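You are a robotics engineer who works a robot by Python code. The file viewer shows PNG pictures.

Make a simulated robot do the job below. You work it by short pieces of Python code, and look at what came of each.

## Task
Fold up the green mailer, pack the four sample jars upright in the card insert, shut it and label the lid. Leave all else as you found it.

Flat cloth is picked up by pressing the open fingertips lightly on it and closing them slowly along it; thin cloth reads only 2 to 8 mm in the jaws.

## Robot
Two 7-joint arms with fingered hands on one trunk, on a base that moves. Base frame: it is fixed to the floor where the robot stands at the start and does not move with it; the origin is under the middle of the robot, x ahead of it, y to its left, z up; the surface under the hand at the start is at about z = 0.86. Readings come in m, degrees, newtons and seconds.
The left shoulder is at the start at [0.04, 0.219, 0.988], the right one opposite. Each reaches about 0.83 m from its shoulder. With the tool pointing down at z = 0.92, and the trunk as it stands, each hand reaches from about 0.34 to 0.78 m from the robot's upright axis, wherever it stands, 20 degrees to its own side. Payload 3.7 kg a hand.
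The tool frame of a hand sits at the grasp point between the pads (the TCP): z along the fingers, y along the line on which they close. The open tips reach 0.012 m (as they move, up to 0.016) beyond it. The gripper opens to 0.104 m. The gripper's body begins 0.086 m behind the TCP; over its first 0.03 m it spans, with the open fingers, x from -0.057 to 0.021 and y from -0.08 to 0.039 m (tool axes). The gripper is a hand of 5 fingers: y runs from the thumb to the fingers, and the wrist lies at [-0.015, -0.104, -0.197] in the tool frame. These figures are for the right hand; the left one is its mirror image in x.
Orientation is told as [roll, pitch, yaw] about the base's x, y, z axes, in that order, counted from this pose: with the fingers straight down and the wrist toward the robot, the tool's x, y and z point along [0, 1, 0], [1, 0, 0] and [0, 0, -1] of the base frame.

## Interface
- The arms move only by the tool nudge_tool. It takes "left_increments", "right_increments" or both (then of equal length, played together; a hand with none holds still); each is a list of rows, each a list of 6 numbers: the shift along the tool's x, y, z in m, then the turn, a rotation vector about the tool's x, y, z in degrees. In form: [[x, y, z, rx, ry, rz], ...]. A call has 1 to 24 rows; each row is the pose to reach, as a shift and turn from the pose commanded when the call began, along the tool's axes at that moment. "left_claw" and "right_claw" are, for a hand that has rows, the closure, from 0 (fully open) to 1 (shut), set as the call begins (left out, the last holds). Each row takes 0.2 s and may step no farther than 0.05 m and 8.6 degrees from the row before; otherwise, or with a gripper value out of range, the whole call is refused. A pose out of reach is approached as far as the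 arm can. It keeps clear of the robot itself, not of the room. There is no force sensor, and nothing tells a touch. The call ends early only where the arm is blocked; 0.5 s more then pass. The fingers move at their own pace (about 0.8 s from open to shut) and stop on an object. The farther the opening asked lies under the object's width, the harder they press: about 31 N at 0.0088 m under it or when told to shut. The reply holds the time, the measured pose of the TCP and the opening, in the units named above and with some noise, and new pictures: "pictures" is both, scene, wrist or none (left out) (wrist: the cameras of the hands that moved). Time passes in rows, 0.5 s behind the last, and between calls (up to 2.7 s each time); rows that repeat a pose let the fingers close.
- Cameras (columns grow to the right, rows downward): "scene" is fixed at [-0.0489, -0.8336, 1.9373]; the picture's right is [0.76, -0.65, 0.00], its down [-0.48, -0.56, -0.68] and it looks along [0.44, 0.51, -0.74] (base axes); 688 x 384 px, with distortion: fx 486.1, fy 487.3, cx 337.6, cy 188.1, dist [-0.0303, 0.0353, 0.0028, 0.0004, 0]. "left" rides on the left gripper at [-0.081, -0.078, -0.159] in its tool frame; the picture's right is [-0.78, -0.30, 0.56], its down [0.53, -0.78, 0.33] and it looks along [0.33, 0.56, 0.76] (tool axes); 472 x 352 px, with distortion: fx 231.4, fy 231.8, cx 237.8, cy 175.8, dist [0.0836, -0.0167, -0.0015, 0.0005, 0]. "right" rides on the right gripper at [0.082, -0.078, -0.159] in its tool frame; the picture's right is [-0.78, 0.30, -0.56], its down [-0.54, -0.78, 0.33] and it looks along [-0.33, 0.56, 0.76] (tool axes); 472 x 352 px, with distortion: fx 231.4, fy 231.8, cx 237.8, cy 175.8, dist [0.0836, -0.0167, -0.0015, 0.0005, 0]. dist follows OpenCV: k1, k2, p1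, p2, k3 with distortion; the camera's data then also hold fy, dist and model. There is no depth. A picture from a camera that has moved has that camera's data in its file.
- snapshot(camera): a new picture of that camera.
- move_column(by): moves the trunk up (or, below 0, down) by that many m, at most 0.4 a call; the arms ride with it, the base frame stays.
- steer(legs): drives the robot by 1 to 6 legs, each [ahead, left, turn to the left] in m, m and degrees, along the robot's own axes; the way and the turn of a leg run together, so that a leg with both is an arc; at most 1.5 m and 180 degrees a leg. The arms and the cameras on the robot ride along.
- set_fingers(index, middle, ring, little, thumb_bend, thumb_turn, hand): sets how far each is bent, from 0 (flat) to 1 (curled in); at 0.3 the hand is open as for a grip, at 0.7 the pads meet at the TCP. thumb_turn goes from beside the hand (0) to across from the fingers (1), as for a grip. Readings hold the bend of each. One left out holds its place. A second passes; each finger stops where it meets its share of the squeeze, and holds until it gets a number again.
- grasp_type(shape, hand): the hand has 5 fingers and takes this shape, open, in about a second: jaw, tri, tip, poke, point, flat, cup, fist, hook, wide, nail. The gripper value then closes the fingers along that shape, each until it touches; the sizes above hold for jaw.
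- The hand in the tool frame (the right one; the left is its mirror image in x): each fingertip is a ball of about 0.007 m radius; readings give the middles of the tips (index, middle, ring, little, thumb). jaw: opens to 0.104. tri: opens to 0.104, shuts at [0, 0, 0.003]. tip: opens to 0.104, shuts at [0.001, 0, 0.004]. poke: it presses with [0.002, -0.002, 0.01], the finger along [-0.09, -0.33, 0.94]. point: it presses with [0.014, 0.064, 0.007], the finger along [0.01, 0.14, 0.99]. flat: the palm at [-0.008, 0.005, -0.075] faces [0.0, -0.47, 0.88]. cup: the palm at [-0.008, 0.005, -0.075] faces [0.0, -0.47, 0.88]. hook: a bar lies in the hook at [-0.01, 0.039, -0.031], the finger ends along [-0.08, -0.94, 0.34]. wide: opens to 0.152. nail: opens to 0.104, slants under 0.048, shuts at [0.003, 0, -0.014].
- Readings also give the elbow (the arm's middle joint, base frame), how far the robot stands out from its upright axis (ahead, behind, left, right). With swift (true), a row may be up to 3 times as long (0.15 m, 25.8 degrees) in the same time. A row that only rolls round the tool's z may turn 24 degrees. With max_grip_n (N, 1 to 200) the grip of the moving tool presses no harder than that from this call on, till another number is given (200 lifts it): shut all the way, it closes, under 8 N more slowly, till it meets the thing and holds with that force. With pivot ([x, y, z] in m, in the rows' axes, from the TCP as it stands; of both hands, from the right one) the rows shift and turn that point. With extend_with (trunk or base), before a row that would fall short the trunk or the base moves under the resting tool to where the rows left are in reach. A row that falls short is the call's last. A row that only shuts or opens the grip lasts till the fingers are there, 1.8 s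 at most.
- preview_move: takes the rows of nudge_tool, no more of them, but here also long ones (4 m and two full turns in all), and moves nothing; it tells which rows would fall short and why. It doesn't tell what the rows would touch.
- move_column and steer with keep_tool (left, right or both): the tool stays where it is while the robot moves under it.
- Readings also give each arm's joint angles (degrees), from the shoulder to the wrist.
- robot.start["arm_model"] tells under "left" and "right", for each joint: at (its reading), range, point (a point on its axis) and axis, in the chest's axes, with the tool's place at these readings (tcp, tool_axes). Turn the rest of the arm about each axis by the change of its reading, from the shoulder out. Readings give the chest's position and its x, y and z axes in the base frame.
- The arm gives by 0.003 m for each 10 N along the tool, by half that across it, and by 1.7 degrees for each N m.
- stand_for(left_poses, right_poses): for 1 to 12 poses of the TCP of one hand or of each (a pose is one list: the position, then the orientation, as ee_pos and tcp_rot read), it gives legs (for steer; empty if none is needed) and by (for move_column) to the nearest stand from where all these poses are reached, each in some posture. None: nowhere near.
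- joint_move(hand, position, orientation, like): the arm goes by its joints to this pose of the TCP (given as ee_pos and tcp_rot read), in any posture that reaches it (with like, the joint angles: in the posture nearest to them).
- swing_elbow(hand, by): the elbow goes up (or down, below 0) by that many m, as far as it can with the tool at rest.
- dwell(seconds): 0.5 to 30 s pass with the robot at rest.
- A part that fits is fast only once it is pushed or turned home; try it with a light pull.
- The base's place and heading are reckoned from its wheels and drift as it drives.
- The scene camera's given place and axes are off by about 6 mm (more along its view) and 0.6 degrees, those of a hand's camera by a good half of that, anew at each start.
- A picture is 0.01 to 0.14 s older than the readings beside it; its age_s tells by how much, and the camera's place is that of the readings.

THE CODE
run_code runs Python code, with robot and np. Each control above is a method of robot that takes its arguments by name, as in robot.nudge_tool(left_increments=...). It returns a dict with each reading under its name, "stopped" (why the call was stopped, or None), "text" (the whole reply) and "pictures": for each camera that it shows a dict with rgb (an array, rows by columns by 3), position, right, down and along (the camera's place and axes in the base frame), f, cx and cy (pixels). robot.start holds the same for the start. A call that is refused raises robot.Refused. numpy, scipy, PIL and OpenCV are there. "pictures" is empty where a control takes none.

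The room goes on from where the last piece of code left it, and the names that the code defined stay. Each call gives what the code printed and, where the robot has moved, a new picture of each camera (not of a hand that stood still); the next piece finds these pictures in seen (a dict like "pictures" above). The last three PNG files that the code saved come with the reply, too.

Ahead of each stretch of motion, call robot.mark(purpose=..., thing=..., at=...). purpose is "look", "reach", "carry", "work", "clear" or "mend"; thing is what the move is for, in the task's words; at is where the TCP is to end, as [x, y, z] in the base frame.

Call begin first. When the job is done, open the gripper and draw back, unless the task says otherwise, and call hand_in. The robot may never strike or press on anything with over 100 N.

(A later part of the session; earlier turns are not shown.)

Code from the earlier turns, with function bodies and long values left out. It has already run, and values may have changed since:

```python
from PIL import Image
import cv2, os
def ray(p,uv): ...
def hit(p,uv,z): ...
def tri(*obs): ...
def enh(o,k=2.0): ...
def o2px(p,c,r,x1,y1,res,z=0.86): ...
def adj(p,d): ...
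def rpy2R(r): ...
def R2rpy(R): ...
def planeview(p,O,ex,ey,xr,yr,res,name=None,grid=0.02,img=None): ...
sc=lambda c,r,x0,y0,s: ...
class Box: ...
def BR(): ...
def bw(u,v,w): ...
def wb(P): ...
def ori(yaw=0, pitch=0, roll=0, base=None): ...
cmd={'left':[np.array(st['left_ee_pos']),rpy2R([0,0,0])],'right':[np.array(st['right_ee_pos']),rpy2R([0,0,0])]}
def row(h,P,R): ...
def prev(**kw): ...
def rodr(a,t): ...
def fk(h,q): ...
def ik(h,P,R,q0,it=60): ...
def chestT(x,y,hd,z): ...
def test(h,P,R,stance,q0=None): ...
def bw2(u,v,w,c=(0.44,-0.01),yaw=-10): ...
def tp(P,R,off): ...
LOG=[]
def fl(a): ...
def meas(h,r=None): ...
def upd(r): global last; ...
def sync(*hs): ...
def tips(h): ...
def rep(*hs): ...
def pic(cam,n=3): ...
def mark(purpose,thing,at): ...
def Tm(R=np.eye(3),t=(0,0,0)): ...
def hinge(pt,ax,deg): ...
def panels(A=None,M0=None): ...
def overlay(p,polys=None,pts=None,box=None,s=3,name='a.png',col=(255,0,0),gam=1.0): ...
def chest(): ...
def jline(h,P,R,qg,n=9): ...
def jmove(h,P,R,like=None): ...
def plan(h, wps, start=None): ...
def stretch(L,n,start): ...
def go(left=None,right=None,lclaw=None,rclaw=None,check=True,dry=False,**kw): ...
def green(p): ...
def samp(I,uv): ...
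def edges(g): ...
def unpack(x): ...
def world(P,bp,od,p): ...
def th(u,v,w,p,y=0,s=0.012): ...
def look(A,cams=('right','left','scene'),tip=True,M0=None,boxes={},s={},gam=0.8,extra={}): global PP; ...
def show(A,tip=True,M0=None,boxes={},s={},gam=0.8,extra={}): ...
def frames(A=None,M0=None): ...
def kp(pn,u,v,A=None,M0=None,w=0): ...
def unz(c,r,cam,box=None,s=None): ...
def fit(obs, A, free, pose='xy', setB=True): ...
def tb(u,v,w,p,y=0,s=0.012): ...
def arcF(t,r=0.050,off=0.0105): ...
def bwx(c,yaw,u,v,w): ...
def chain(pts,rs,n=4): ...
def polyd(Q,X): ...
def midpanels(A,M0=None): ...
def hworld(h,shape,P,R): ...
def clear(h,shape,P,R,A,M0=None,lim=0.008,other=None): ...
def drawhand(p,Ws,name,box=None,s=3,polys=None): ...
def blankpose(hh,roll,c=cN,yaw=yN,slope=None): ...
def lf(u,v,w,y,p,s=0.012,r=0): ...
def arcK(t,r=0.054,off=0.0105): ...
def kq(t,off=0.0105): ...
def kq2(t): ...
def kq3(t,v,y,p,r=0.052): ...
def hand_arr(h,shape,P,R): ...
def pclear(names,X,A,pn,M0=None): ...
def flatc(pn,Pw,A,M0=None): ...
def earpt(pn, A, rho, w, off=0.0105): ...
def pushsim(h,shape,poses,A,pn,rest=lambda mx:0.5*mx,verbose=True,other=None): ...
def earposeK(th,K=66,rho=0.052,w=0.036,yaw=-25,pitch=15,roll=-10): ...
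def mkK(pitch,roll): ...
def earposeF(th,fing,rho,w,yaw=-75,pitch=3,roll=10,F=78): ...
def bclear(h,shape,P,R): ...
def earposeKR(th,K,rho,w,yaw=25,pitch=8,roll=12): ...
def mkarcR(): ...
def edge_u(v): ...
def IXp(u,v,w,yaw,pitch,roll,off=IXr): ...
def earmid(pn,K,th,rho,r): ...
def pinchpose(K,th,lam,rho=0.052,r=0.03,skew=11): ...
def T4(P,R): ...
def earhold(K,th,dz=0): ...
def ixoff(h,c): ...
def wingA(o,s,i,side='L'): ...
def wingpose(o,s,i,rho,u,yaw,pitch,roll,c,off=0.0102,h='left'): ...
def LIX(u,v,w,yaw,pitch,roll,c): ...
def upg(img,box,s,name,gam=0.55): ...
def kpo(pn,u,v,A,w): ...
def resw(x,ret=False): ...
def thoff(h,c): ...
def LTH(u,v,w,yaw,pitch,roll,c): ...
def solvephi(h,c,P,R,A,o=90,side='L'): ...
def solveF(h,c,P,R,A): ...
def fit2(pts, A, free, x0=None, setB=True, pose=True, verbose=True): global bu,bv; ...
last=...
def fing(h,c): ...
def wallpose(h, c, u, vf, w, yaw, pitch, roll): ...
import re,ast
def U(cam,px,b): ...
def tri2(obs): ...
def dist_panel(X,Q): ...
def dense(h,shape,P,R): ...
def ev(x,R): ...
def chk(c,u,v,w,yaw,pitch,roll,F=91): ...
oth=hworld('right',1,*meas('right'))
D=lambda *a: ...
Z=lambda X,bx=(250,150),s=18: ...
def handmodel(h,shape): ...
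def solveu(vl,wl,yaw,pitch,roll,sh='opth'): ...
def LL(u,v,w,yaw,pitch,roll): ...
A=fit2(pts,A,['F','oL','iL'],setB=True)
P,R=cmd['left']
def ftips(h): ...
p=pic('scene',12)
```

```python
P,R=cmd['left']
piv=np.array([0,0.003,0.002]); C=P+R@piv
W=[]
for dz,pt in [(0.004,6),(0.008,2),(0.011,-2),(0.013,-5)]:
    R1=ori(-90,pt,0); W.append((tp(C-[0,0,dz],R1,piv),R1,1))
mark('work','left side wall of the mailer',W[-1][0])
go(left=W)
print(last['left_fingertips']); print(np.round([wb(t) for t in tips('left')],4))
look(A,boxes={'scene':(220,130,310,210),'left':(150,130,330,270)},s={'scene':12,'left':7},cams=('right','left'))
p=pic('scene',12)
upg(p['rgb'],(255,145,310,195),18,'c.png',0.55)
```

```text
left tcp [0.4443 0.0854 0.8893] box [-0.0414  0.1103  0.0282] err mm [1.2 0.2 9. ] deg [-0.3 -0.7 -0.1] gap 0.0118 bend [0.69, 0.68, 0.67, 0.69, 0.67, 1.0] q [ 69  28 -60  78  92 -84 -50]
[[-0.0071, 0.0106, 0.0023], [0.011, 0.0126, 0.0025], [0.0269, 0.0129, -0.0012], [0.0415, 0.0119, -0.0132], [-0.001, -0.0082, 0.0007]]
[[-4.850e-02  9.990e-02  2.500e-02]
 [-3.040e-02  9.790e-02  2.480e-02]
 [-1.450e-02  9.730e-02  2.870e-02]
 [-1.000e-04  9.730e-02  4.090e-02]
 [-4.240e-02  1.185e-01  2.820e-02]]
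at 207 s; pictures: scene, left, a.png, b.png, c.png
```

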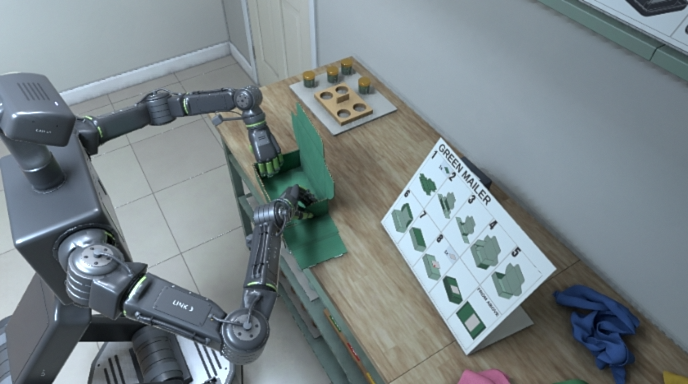

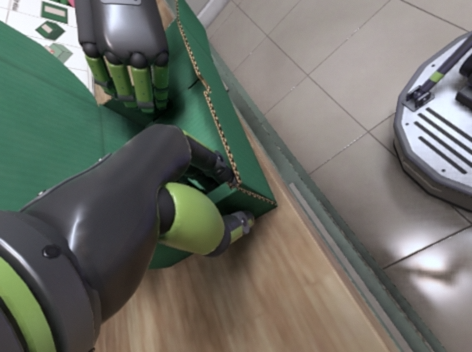

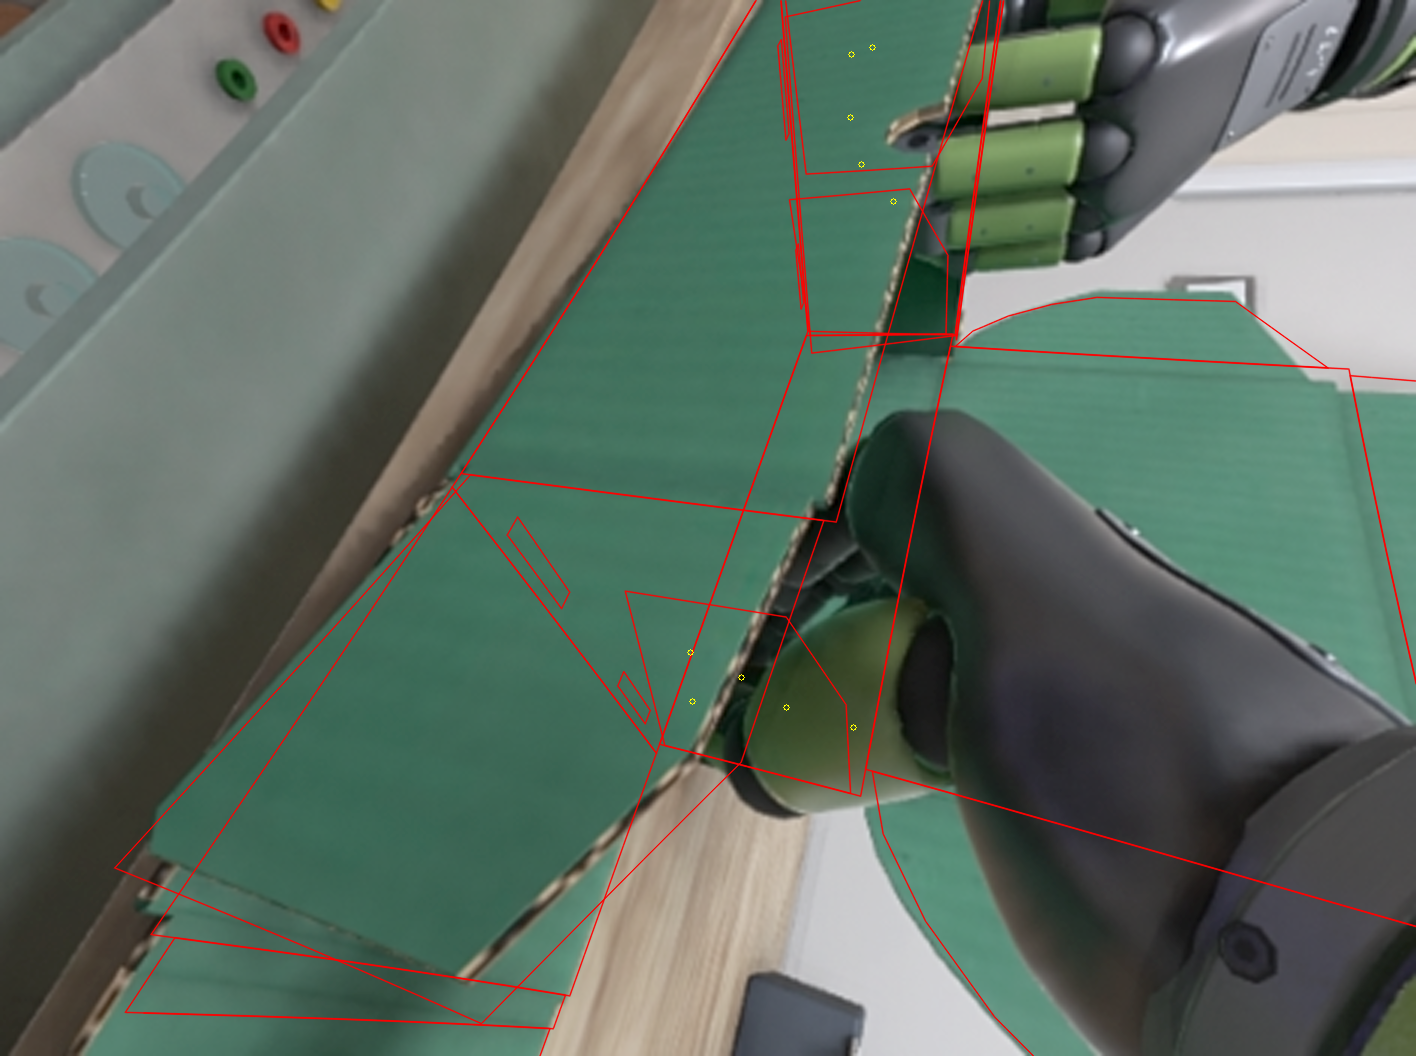

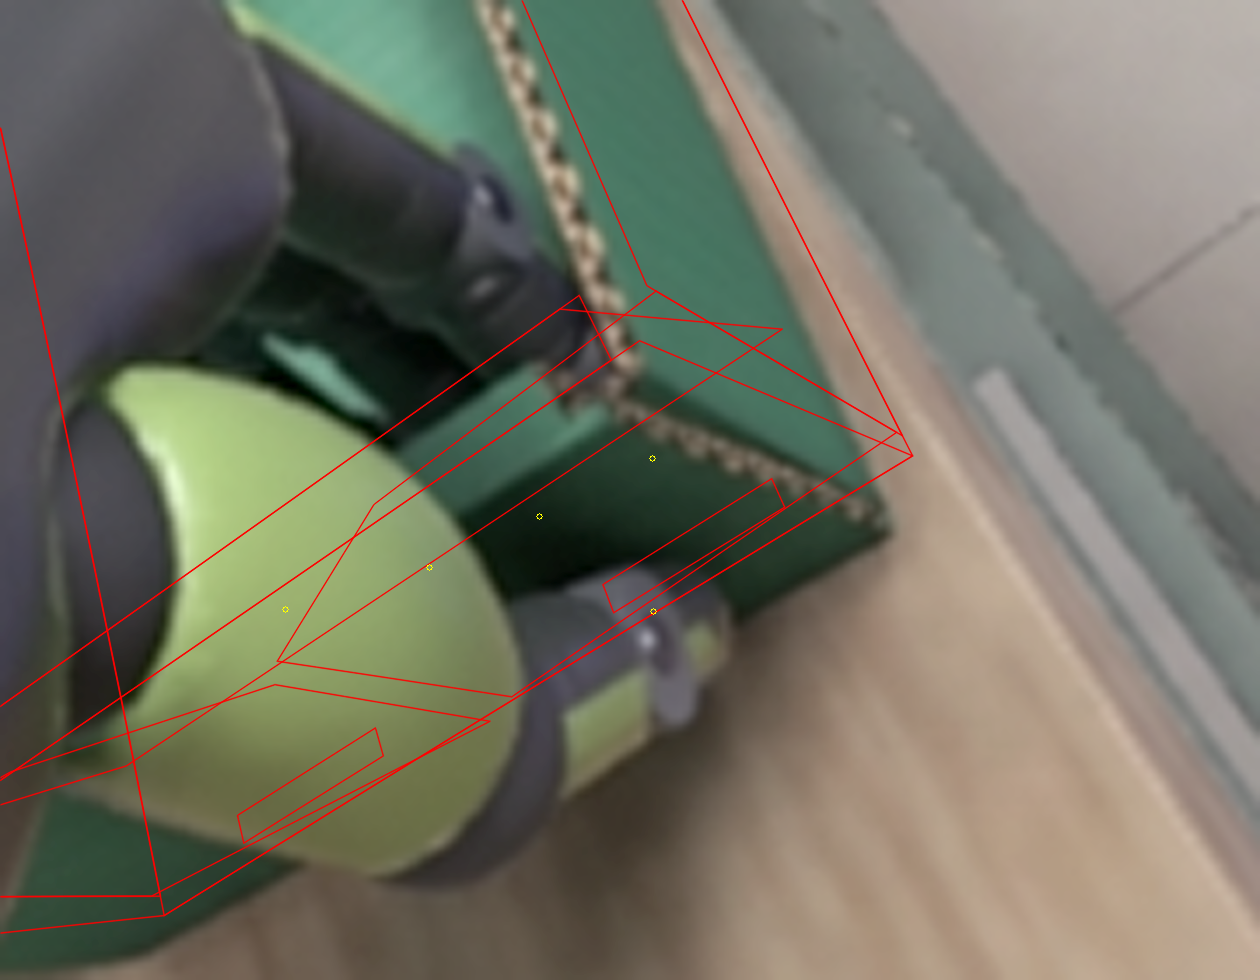

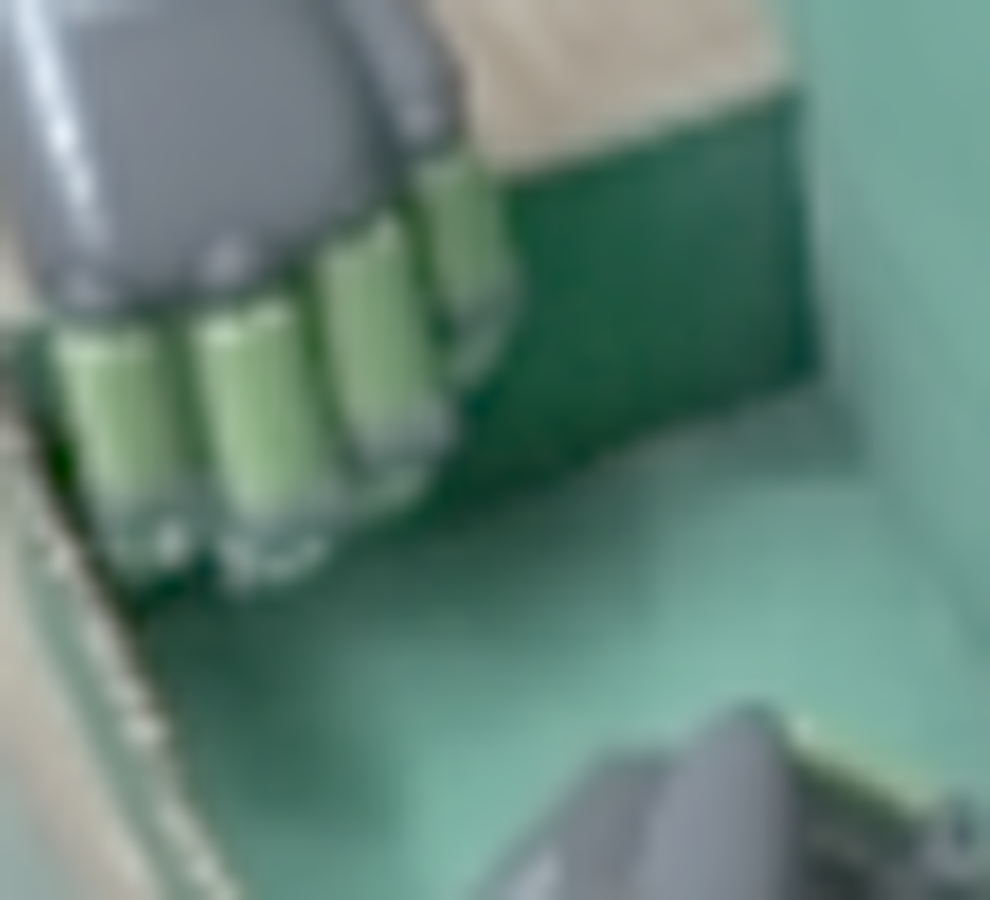

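```python
P,R=cmd['left']
P1=P+[0,0,0.009]
mark('clear','left side wall of the mailer',P1)
go(left=[(P1,R,2),(P1+[0,0,0.001],R,1)],lclaw=0.62)
print(last['left_fingertips']); print(np.round([wb(t) for t in tips('left')],4))
look(A,boxes={'scene':(220,130,310,210),'left':(150,130,330,270)},s={'scene':12,'left':7},cams=('right','left'))
p=pic('scene',12)
upg(p['rgb'],(255,145,310,195),18,'c.png',0.55); print(ftips('left'))
```

```text
left tcp [0.4454 0.0834 0.8917] box [-0.0398  0.1086  0.0306] err mm [ 2.8 -1.4  1.4] deg [-0.1 -0.2  0. ] gap 0.0427 bend [0.49, 0.53, 0.55, 0.56, 0.55, 1.0] q [ 70  27 -60  78  92 -85 -50]
[[-0.0061, 0.0343, 0.0036], [0.0112, 0.0301, 0.0043], [0.0275, 0.0269, 0.0004], [0.0419, 0.0281, -0.0121], [0.0005, -0.0284, 0.0033]]
[[-0.0459  0.0748  0.0241]
 [-0.0286  0.079   0.0238]
 [-0.0123  0.0819  0.028 ]
 [ 0.0021  0.0796  0.0404]
 [-0.0393  0.1372  0.0297]]
[[-0.0046  0.0341  0.0023]
 [ 0.0121  0.0307  0.0016]
 [ 0.029   0.0279 -0.0022]
 [ 0.0434  0.0303 -0.0144]
 [ 0.0012 -0.0267  0.0006]]
at 208 s; pictures: scene, left, a.png, b.png, c.png
```

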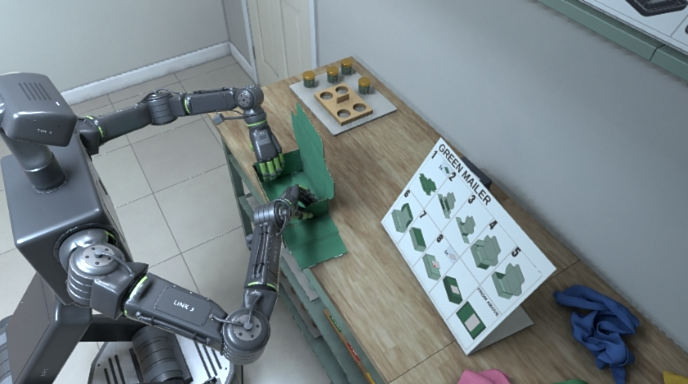

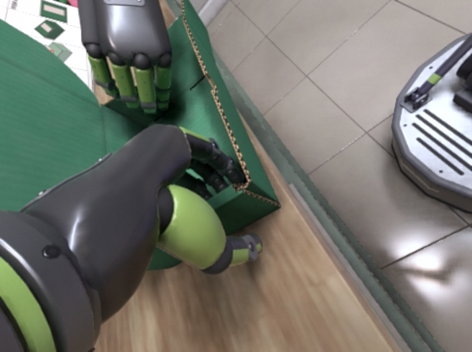

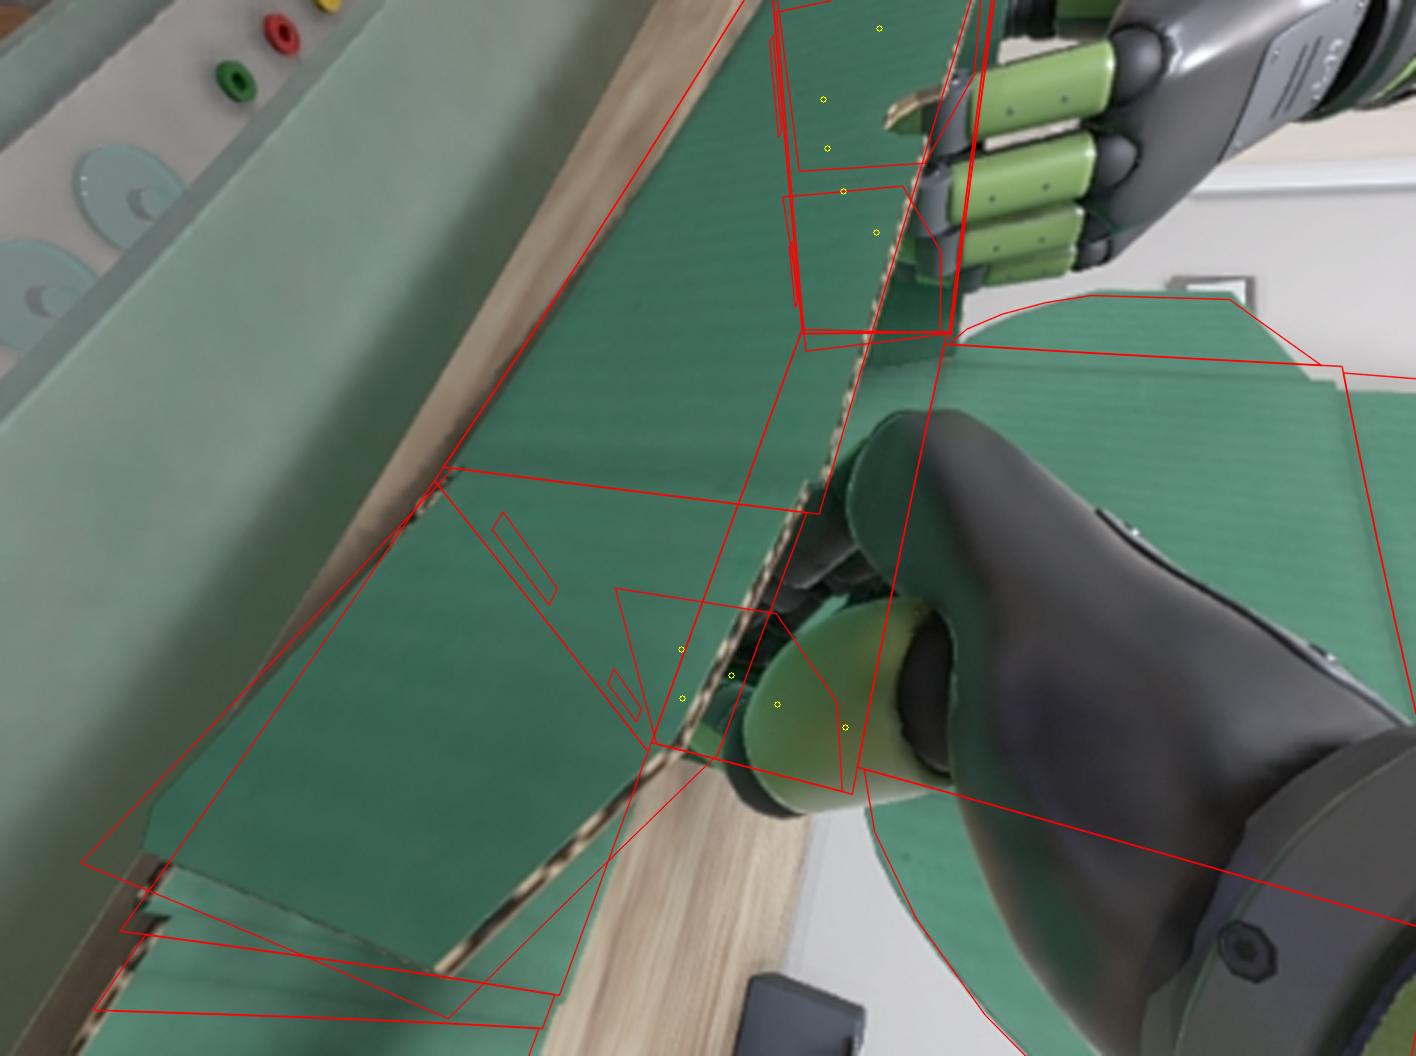

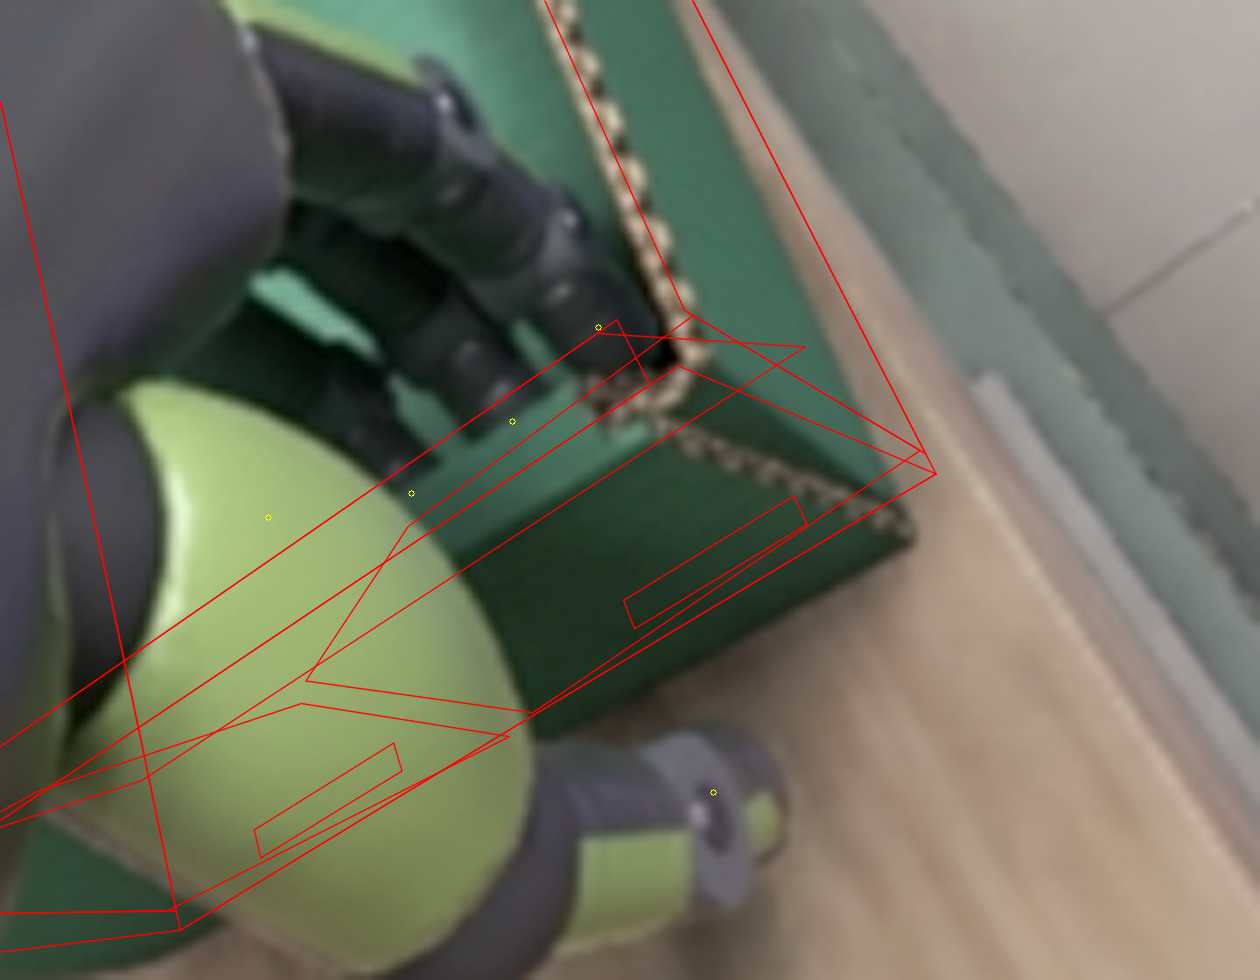

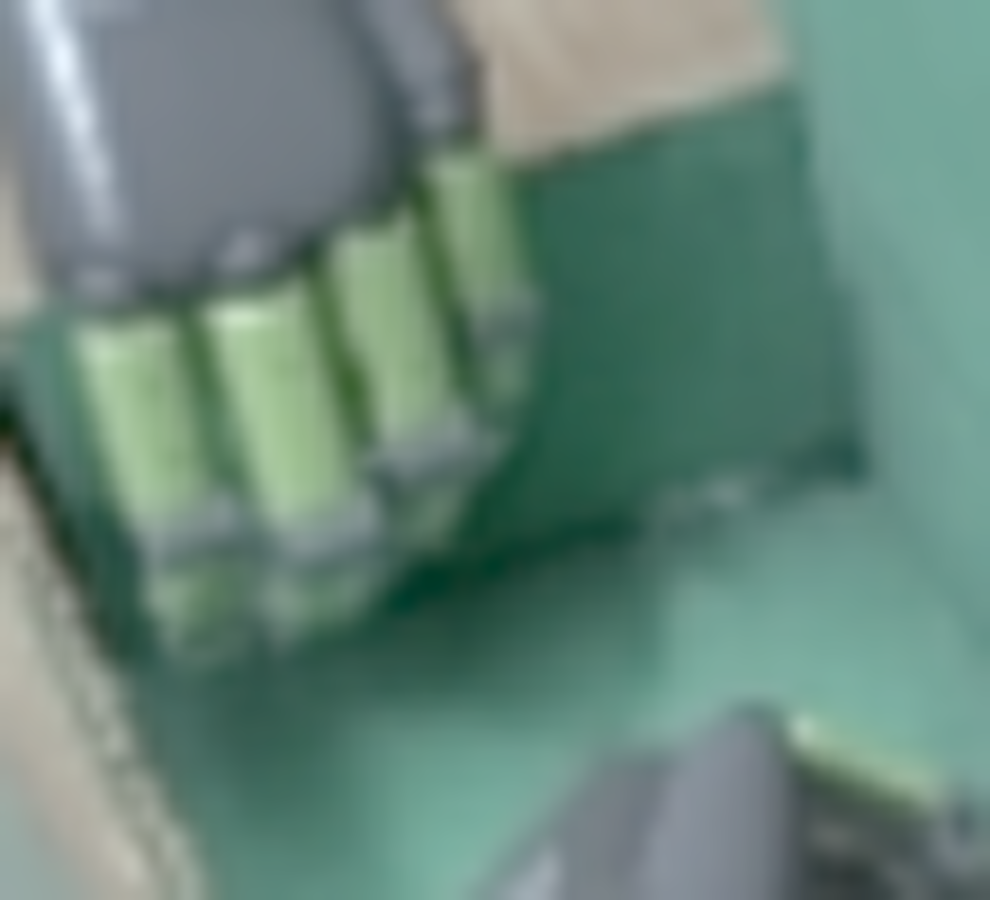

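```python
PP['scene']=p
bl=((150,130,330,270),7); bs=((255,145,310,195),18)
pts=[('left','base',-0.0715,0.1092,-0.002,(915,540),bl),('left','oL',-0.0715,0.176,-0.0015,(650,430),bl),('left','F',-0.1383,0.1046,0,(697,362),bl),
('right','F',-0.1383,0.011,0,(942,88)),('right','F',-0.1383,-0.1046,0,(817,487)),('right','F',-0.0715,-0.1046,-0.002,(452,475)),('right','lid',0.278,0.0965,0,(1312,378)),('right','K',0.1395,0.0965,0,(955,358)),
('scene','iL',0.0375,0.251,0,(710,495),bs),('scene','sL',0.0667,0.180,-0.0015,(795,88),bs)]
A['sL']=78;A['iL']=80
A=fit2(pts,A,['F','K','lid','oL','iL'],setB=True)
L=[q for q in LOG if q['cam']=='left'][-4:]
print([q['clock'] for q in L])
ims=[cv2.resize((255*(q['rgb'][160:215,205:260].astype(float)/255)**0.6).astype(np.uint8),None,fx=12,fy=12,interpolation=cv2.INTER_CUBIC) for q in L]
Image.fromarray(np.vstack([np.hstack(ims[:2]),np.hstack(ims[2:])])).save('a.png')
L=[q for q in LOG if q['cam']=='right'][-4:]
print([q['clock'] for q in L])
ims=[cv2.resize((255*(q['rgb'][80:130,285:335].astype(float)/255)**0.6).astype(np.uint8),None,fx=12,fy=12,interpolation=cv2.INTER_CUBIC) for q in L]
Image.fromarray(np.vstack([np.hstack(ims[:2]),np.hstack(ims[2:])])).save('b.png')
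```

```text
d [6.8 1.7] -0.36 {'F': np.float64(82.6), 'K': np.float64(91.3), 'lid': np.float64(-2.3), 'oL': np.float64(89.5), 'iL': np.float64(81.9)} res [0.4 2.1 2.3 0.2 1.4 5.3 5.  3.9 0.6 1.3] B [ 0.463  -0.0301  0.8611] -15.11
[204.6, 205.7, 206.9, 208.0]
[202.8, 204.6, 206.9, 208.0]
at 208 s; pictures: a.png, b.png
```

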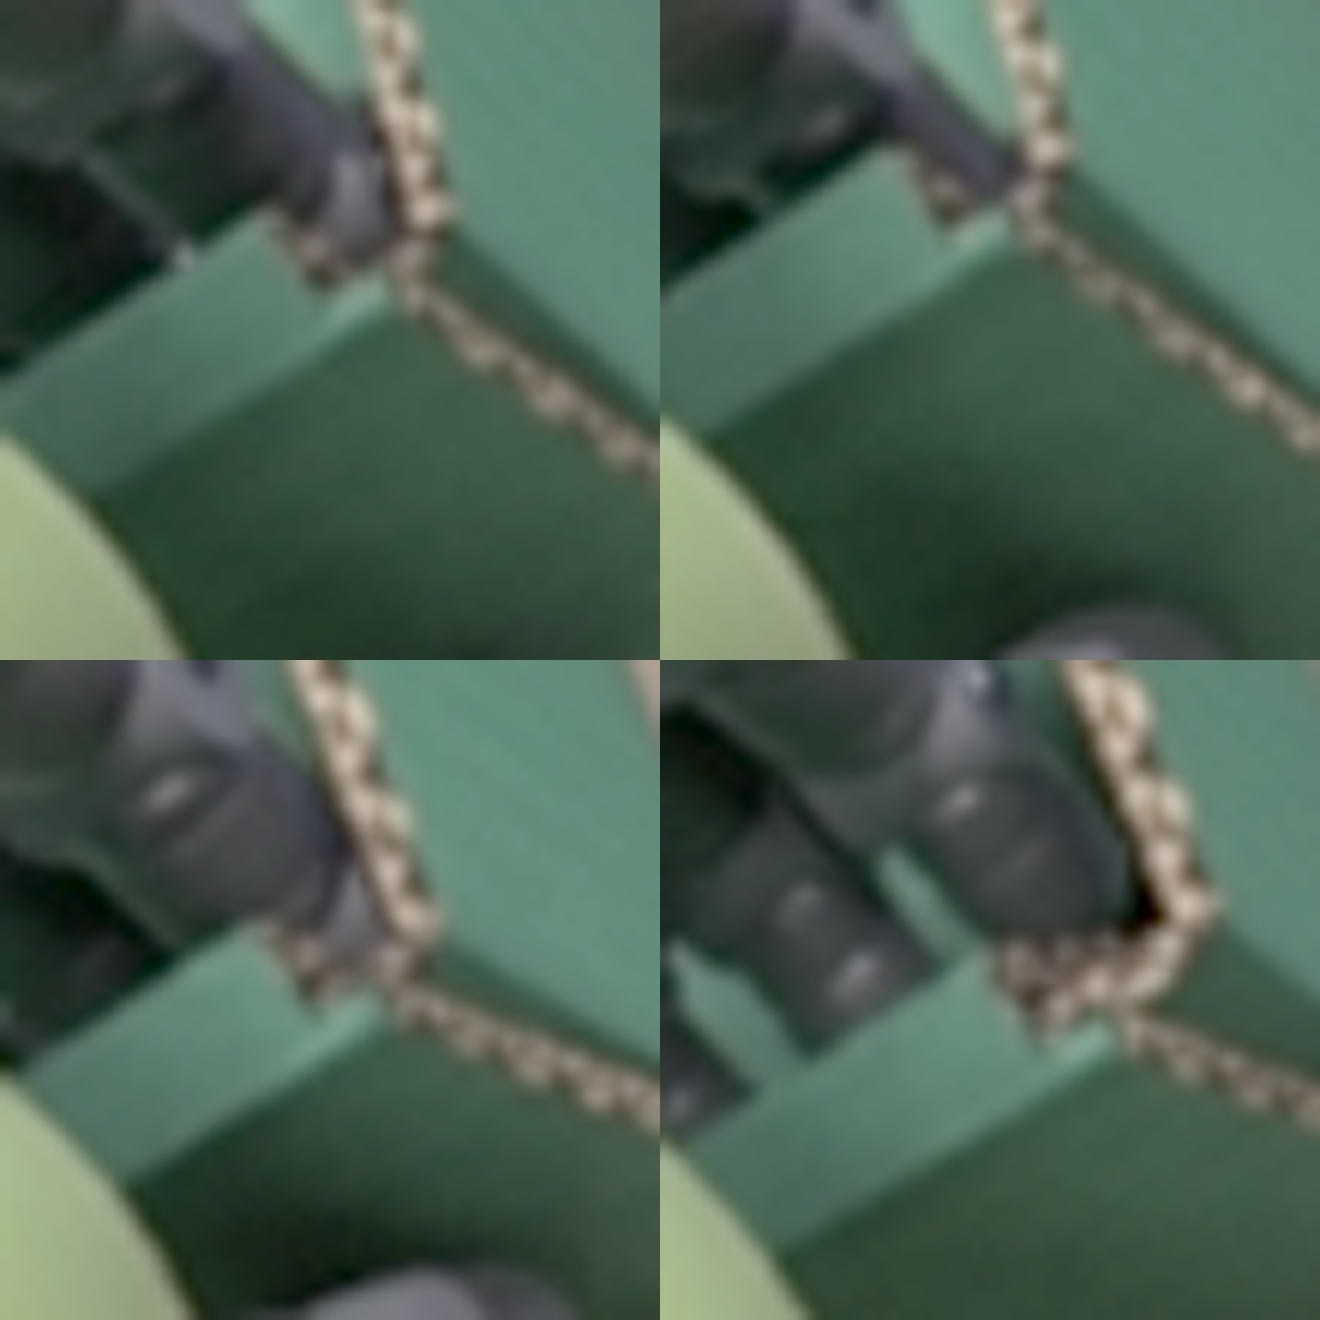

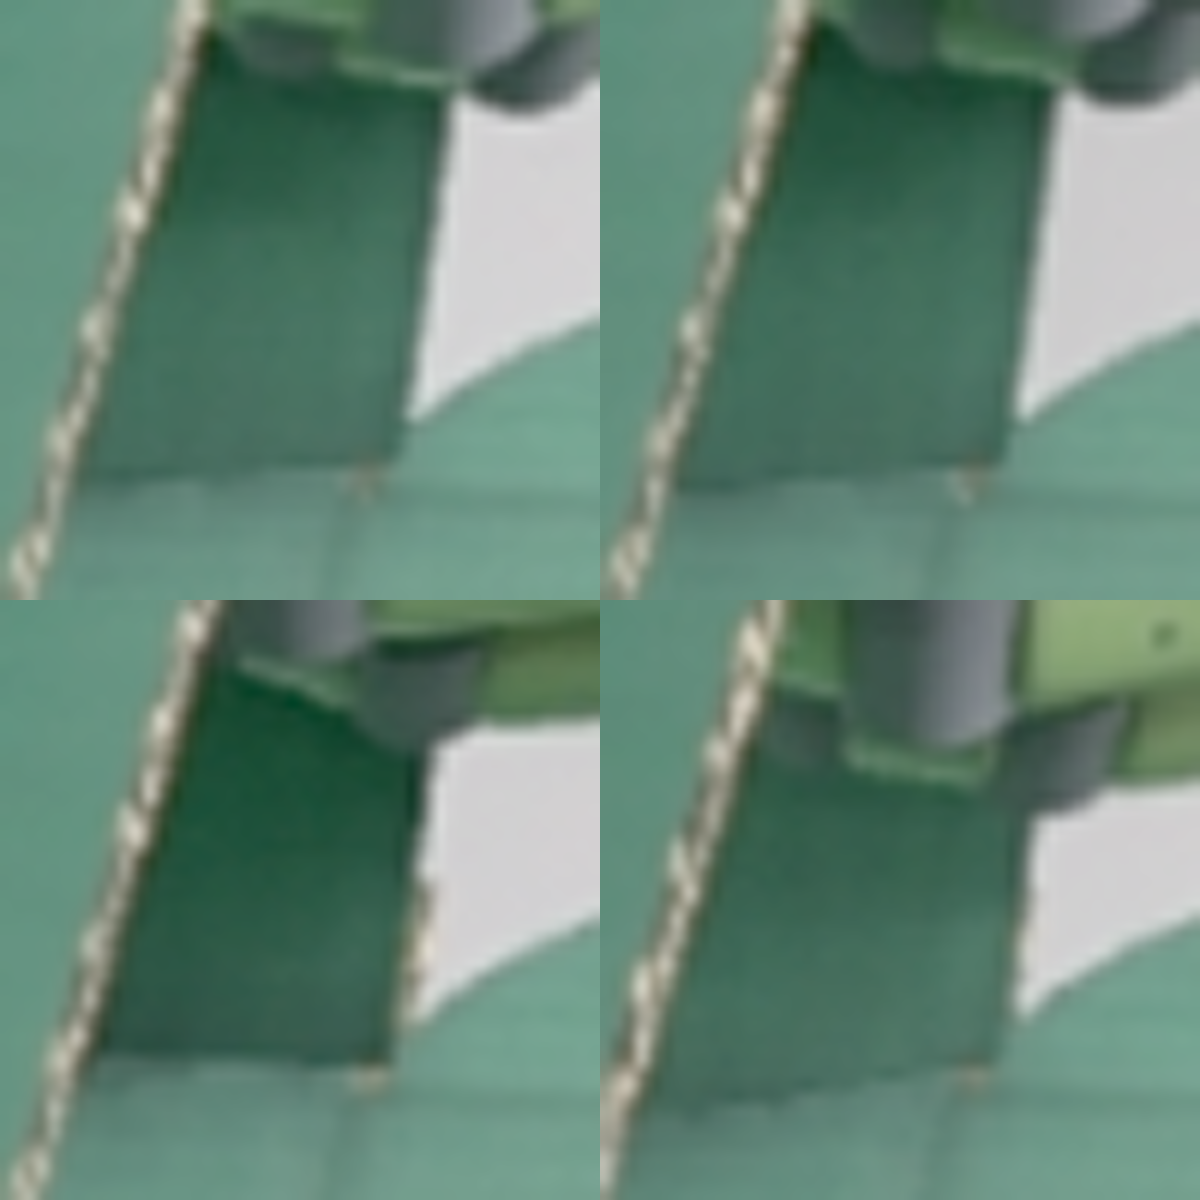

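```python
eL=BR()@np.array([0.002,-0.001,0.001])
P1=bw(0.002,0.104,0.030); R1=ori(-90,3,2)
An=dict(A); An.update(K=94,lid=-5,oL=90,sL=90,iL=90)
print(clear('left',0.75,P1,R1,An,lim=0.012,other=oth)[:10])
mark('mend','left side wall of the mailer',P1)
go(left=[(P1-eL,R1,3)])
r=upd(robot.nudge_tool(left_increments=[[0,0,0,0,0,0]],left_claw=1.0,max_grip_n=18))
rep(); print(last['left_fingertips'],last['clock'])
A.update(sL=75,iL=105)
look(A,boxes={'scene':(220,130,310,210)},s={'scene':12}); print(ftips('left'))
```

```text
[(5, 'little11', 'iL'), (5, 'ring11', 'iL'), (6, 'index11', 'iL'), (6, 'middle11', 'iL'), (6, 'thumb15', 'eKL'), (6, 'thumb15', 'oL'), (8, 'thumb15', 'eFL'), (11, 'palm15', 'lid'), (11, 'palm16', 'fL'), (12, 'little0', 'lid')]
left tcp [0.4909 0.0684 0.8932] box [0.0012 0.1024 0.0321] err mm [ 1.2 -2.6  3.1] deg [0.1 0.  0.3] gap 0.0404 bend [0.55, 0.55, 0.55, 0.55, 0.54, 1.0] q [ 71  23 -57  63  96 -82 -62]
left tcp [0.4913 0.0722 0.8913] box [0.0006 0.1061 0.0302] err mm [0.6 1.1 1.2] deg [ 0.2 -0.1  0.3] gap 0.0243 bend [0.63, 0.62, 0.61, 0.62, 0.64, 1.0] q [ 71  23 -57  63  96 -82 -62]
right tcp [ 0.4492 -0.127   0.8875] box [ 0.0119 -0.0971  0.0264] err mm [1.2 2.2 8.4] deg [ 0.  -0.9  0.1] gap 0.0 bend [0.7, 0.72, 0.72, 0.73, 0.68, 1.0] q [ 66  49 -74 110  51 -43 -30]
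[[-0.0057, 0.0184, 0.0028], [0.0102, 0.0189, 0.003], [0.0285, 0.0195, 0.0005], [0.0412, 0.0195, -0.0119], [0.0, -0.0065, 0.0001]] 211.0
[[-0.0044  0.02    0.001 ]
 [ 0.0124  0.0208  0.0006]
 [ 0.0293  0.0216 -0.0018]
 [ 0.043   0.0218 -0.0143]
 [ 0.0013 -0.0051 -0.0021]]
at 211 s; pictures: scene, left, a.png, b.png, c.png
```

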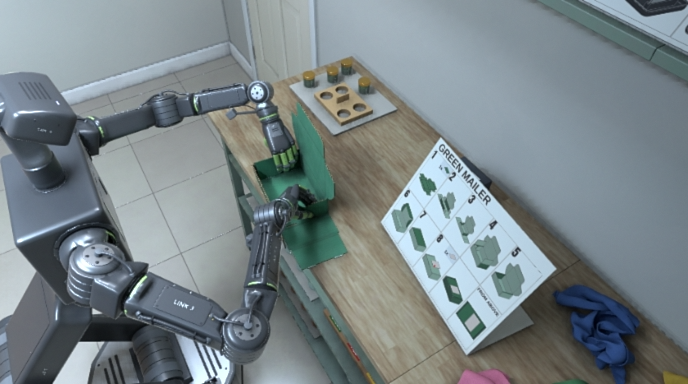

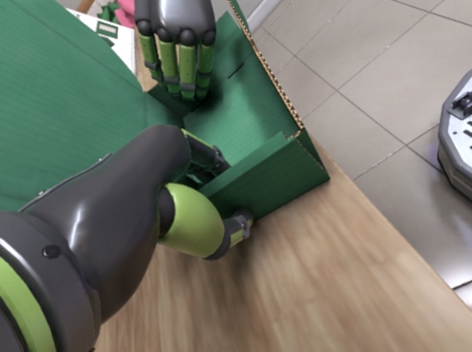

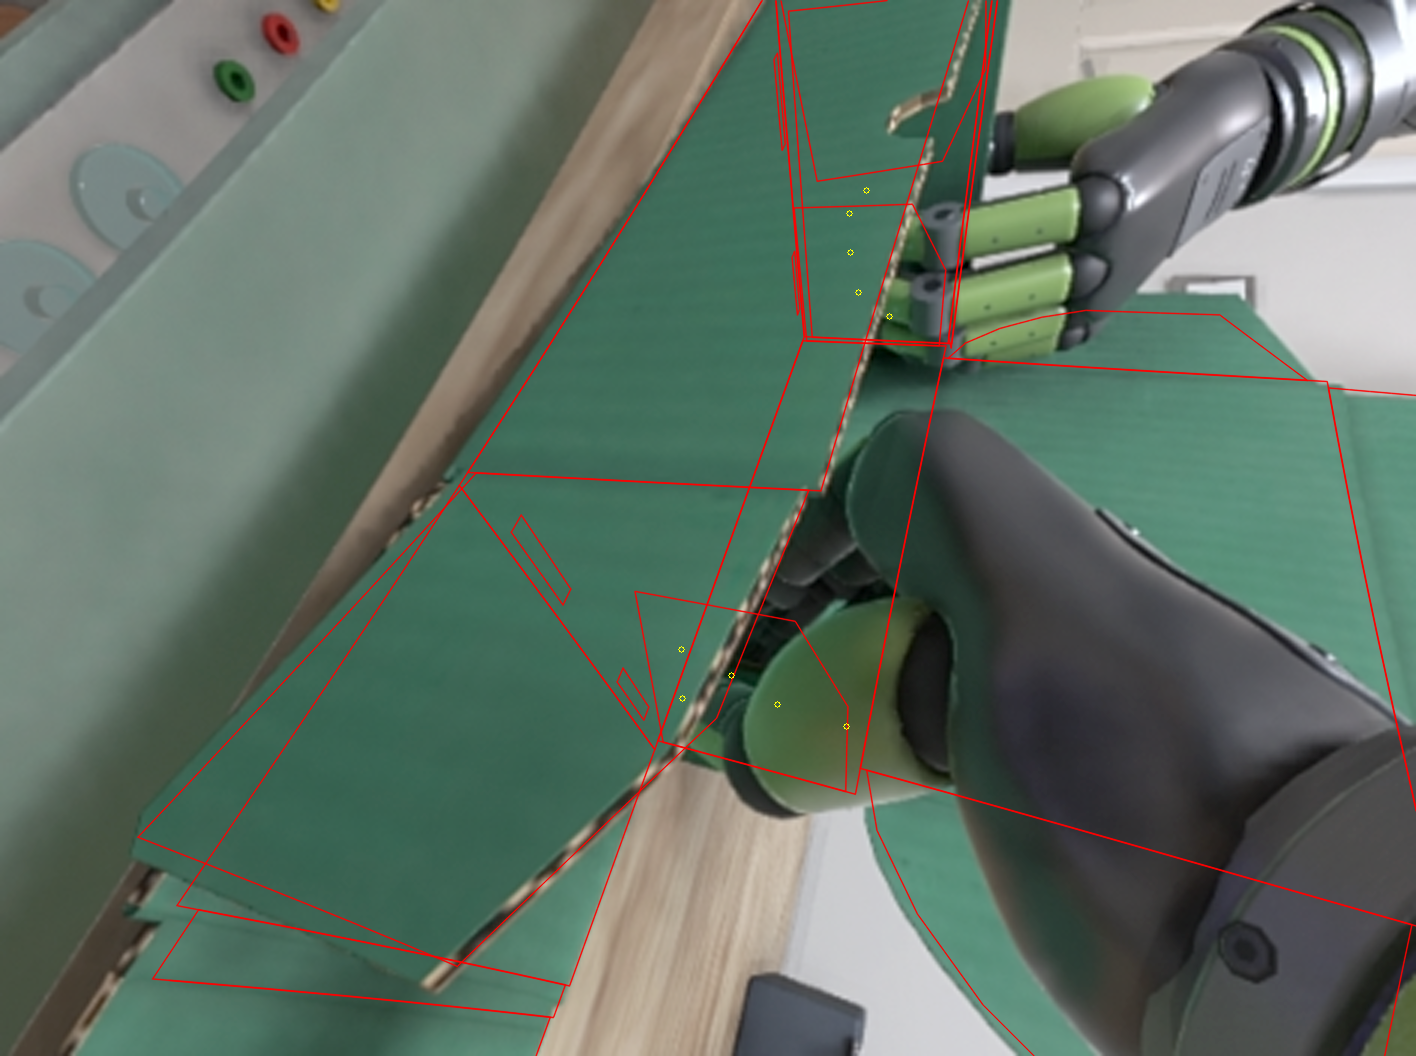

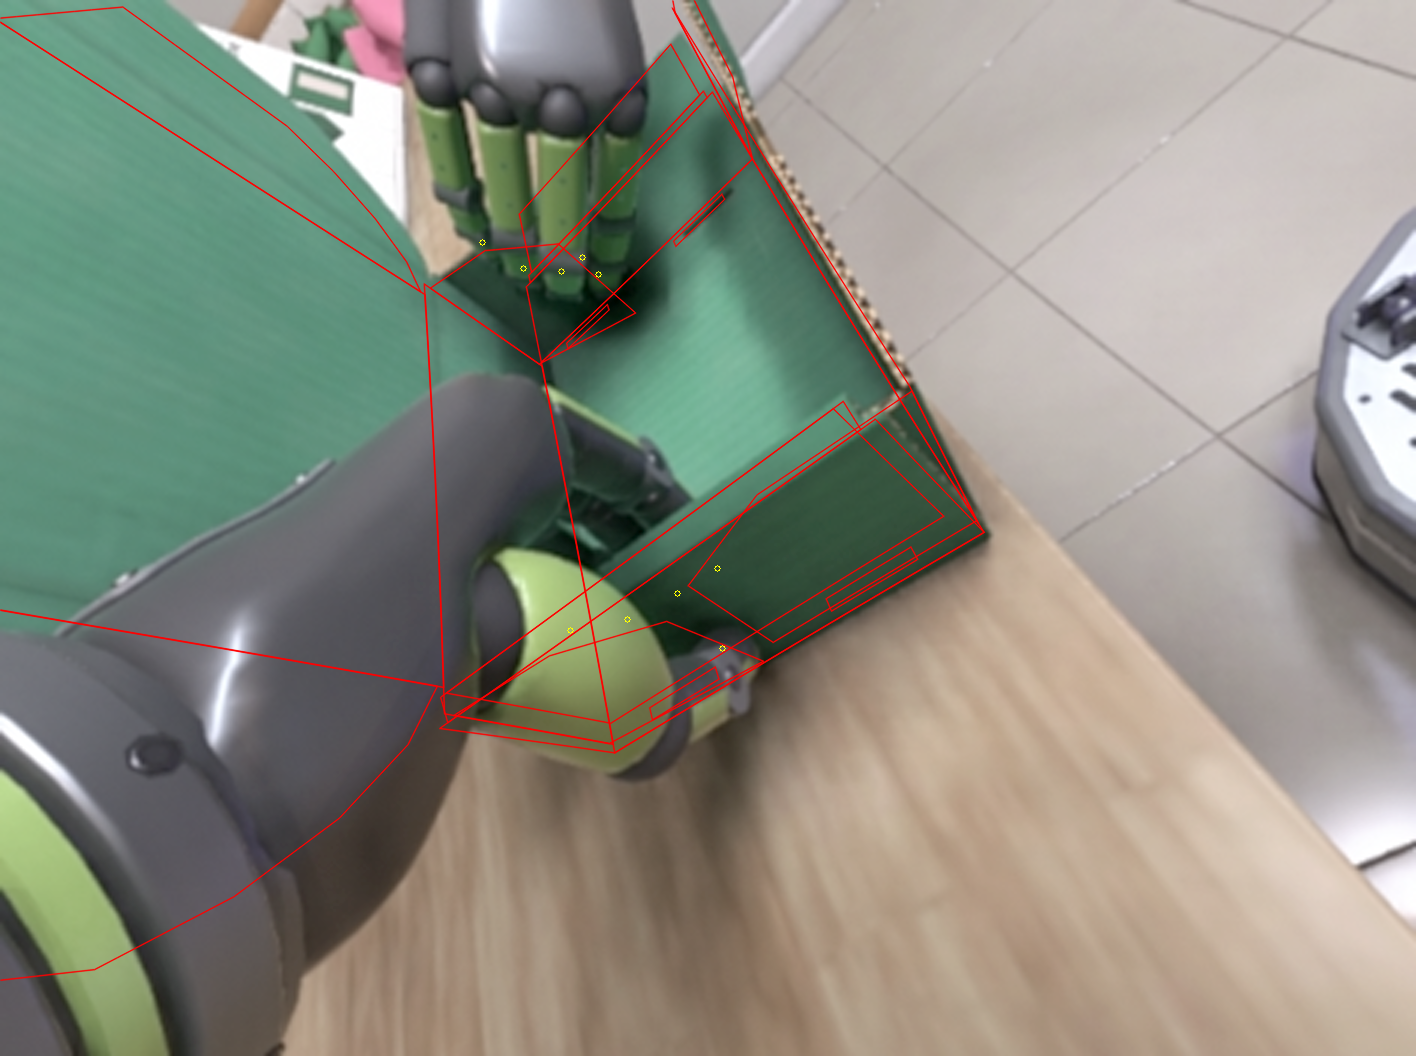

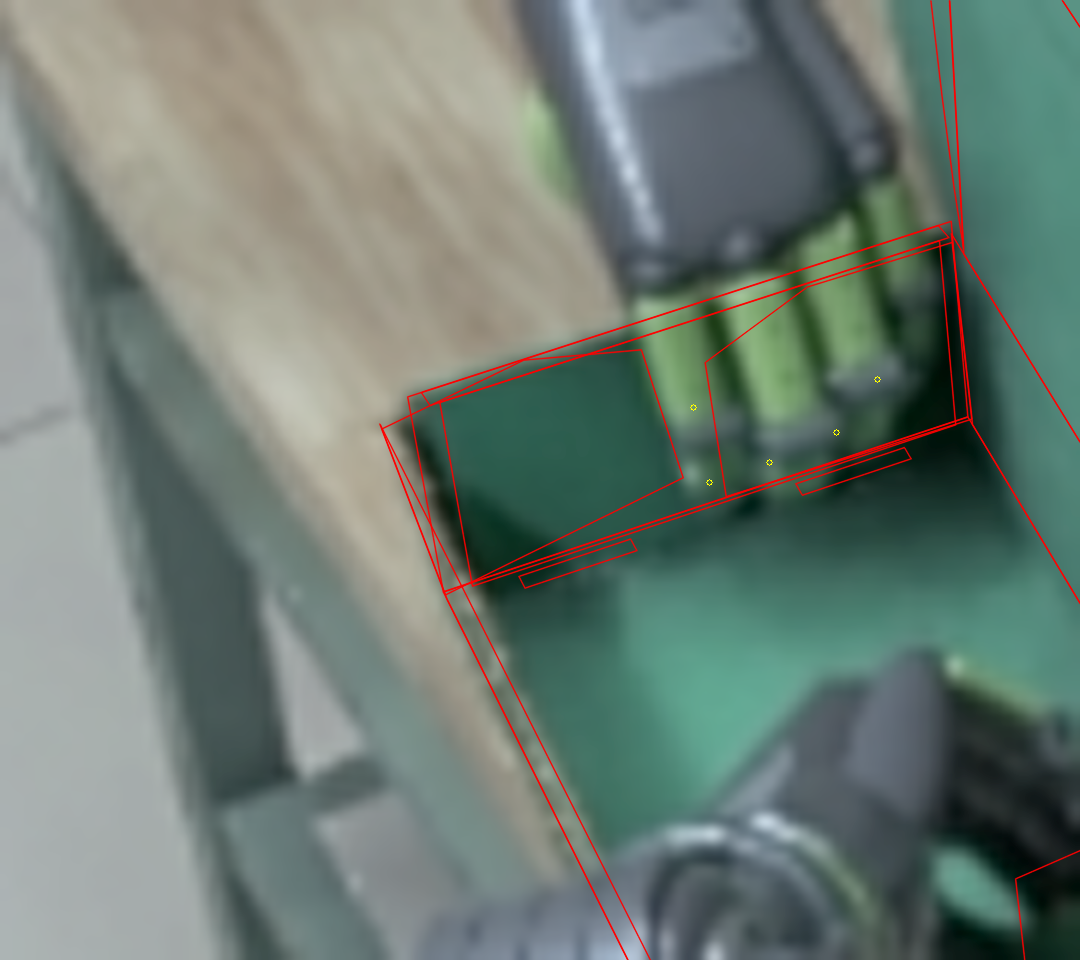

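```python
A.update(F=83,K=92,lid=-4,sL=70,iL=105)
othL=hworld('left',0.78,*meas('left'))
PR,RR=meas('right')
def RT(u,v,w,yaw,pitch,roll): return bw(u,v,w),ori(yaw,pitch,roll)
Rm=(BR().T@RR); print(np.round(Rm,2))
W=[(PR+[0,0,0.004],cmd['right'][1]),(PR+D(-0.012,0.002,0.045),cmd['right'][1]),(PR+D(-0.03,0.012,0.08),ori(75,8,-32)),RT(-0.075,-0.02,0.112,42,20,-14),RT(-0.112,0.045,0.095,14,25,0),RT(-0.114,0.07,0.065,6,25,0),RT(-0.110,0.074,0.046,5,25,0),RT(-0.091,0.074,0.046,5,25,0)]
Ae=dict(A); Ae.update(eKR=100)
for i,(P,R) in enumerate(W): print(i,clear('right',0.7 if i<3 else 1.0,P,R,Ae,lim=0.01,other=othL)[:5],bclear('right',0.7,P,R) if 0 else '')
Pp,Rp=RT(-0.052,0.1025,0.082,5,22,0)
print(clear('right',1.0,Pp,Rp,Ae,lim=0.03,other=othL)[:8])
print(prev(right=W+[(Pp,Rp)]))
```

```text
[[-0.72  0.05  0.69]
 [ 0.02  1.   -0.05]
 [-0.69 -0.02 -0.72]]
0 [] 
1 [] 
2 [] 
3 [] 
4 [] 
5 [] 
6 [(6, 'middle6', 'F'), (6, 'ring7', 'F'), (7, 'index6', 'F')] 
7 [(-9, 'index8', 'F'), (-9, 'middle9', 'F'), (-9, 'ring9', 'F'), (-5, 'little10', 'F'), (8, 'thumb15', 'F')] 
[(-7, 'thumb15', 'sL'), (-5, 'thumb15', 'iL'), (-1, 'index11', 'sL'), (0, 'index11', 'eFL'), (0, 'middle', 'other palm'), (0, 'thumb15', 'eFL'), (1, 'index11', 'oL'), (1, 'middle11', 'iL')]
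every row is in reach
right fingertips at the last pose, as now bent (base frame): [[0.444, 0.087, 0.94], [0.44, 0.071, 0.942], [0.436, 0.055, 0.943], [0.427, 0.042, 0.955], [0.432, 0.084, 0.936]]
at 211 s; pictures: scene
```

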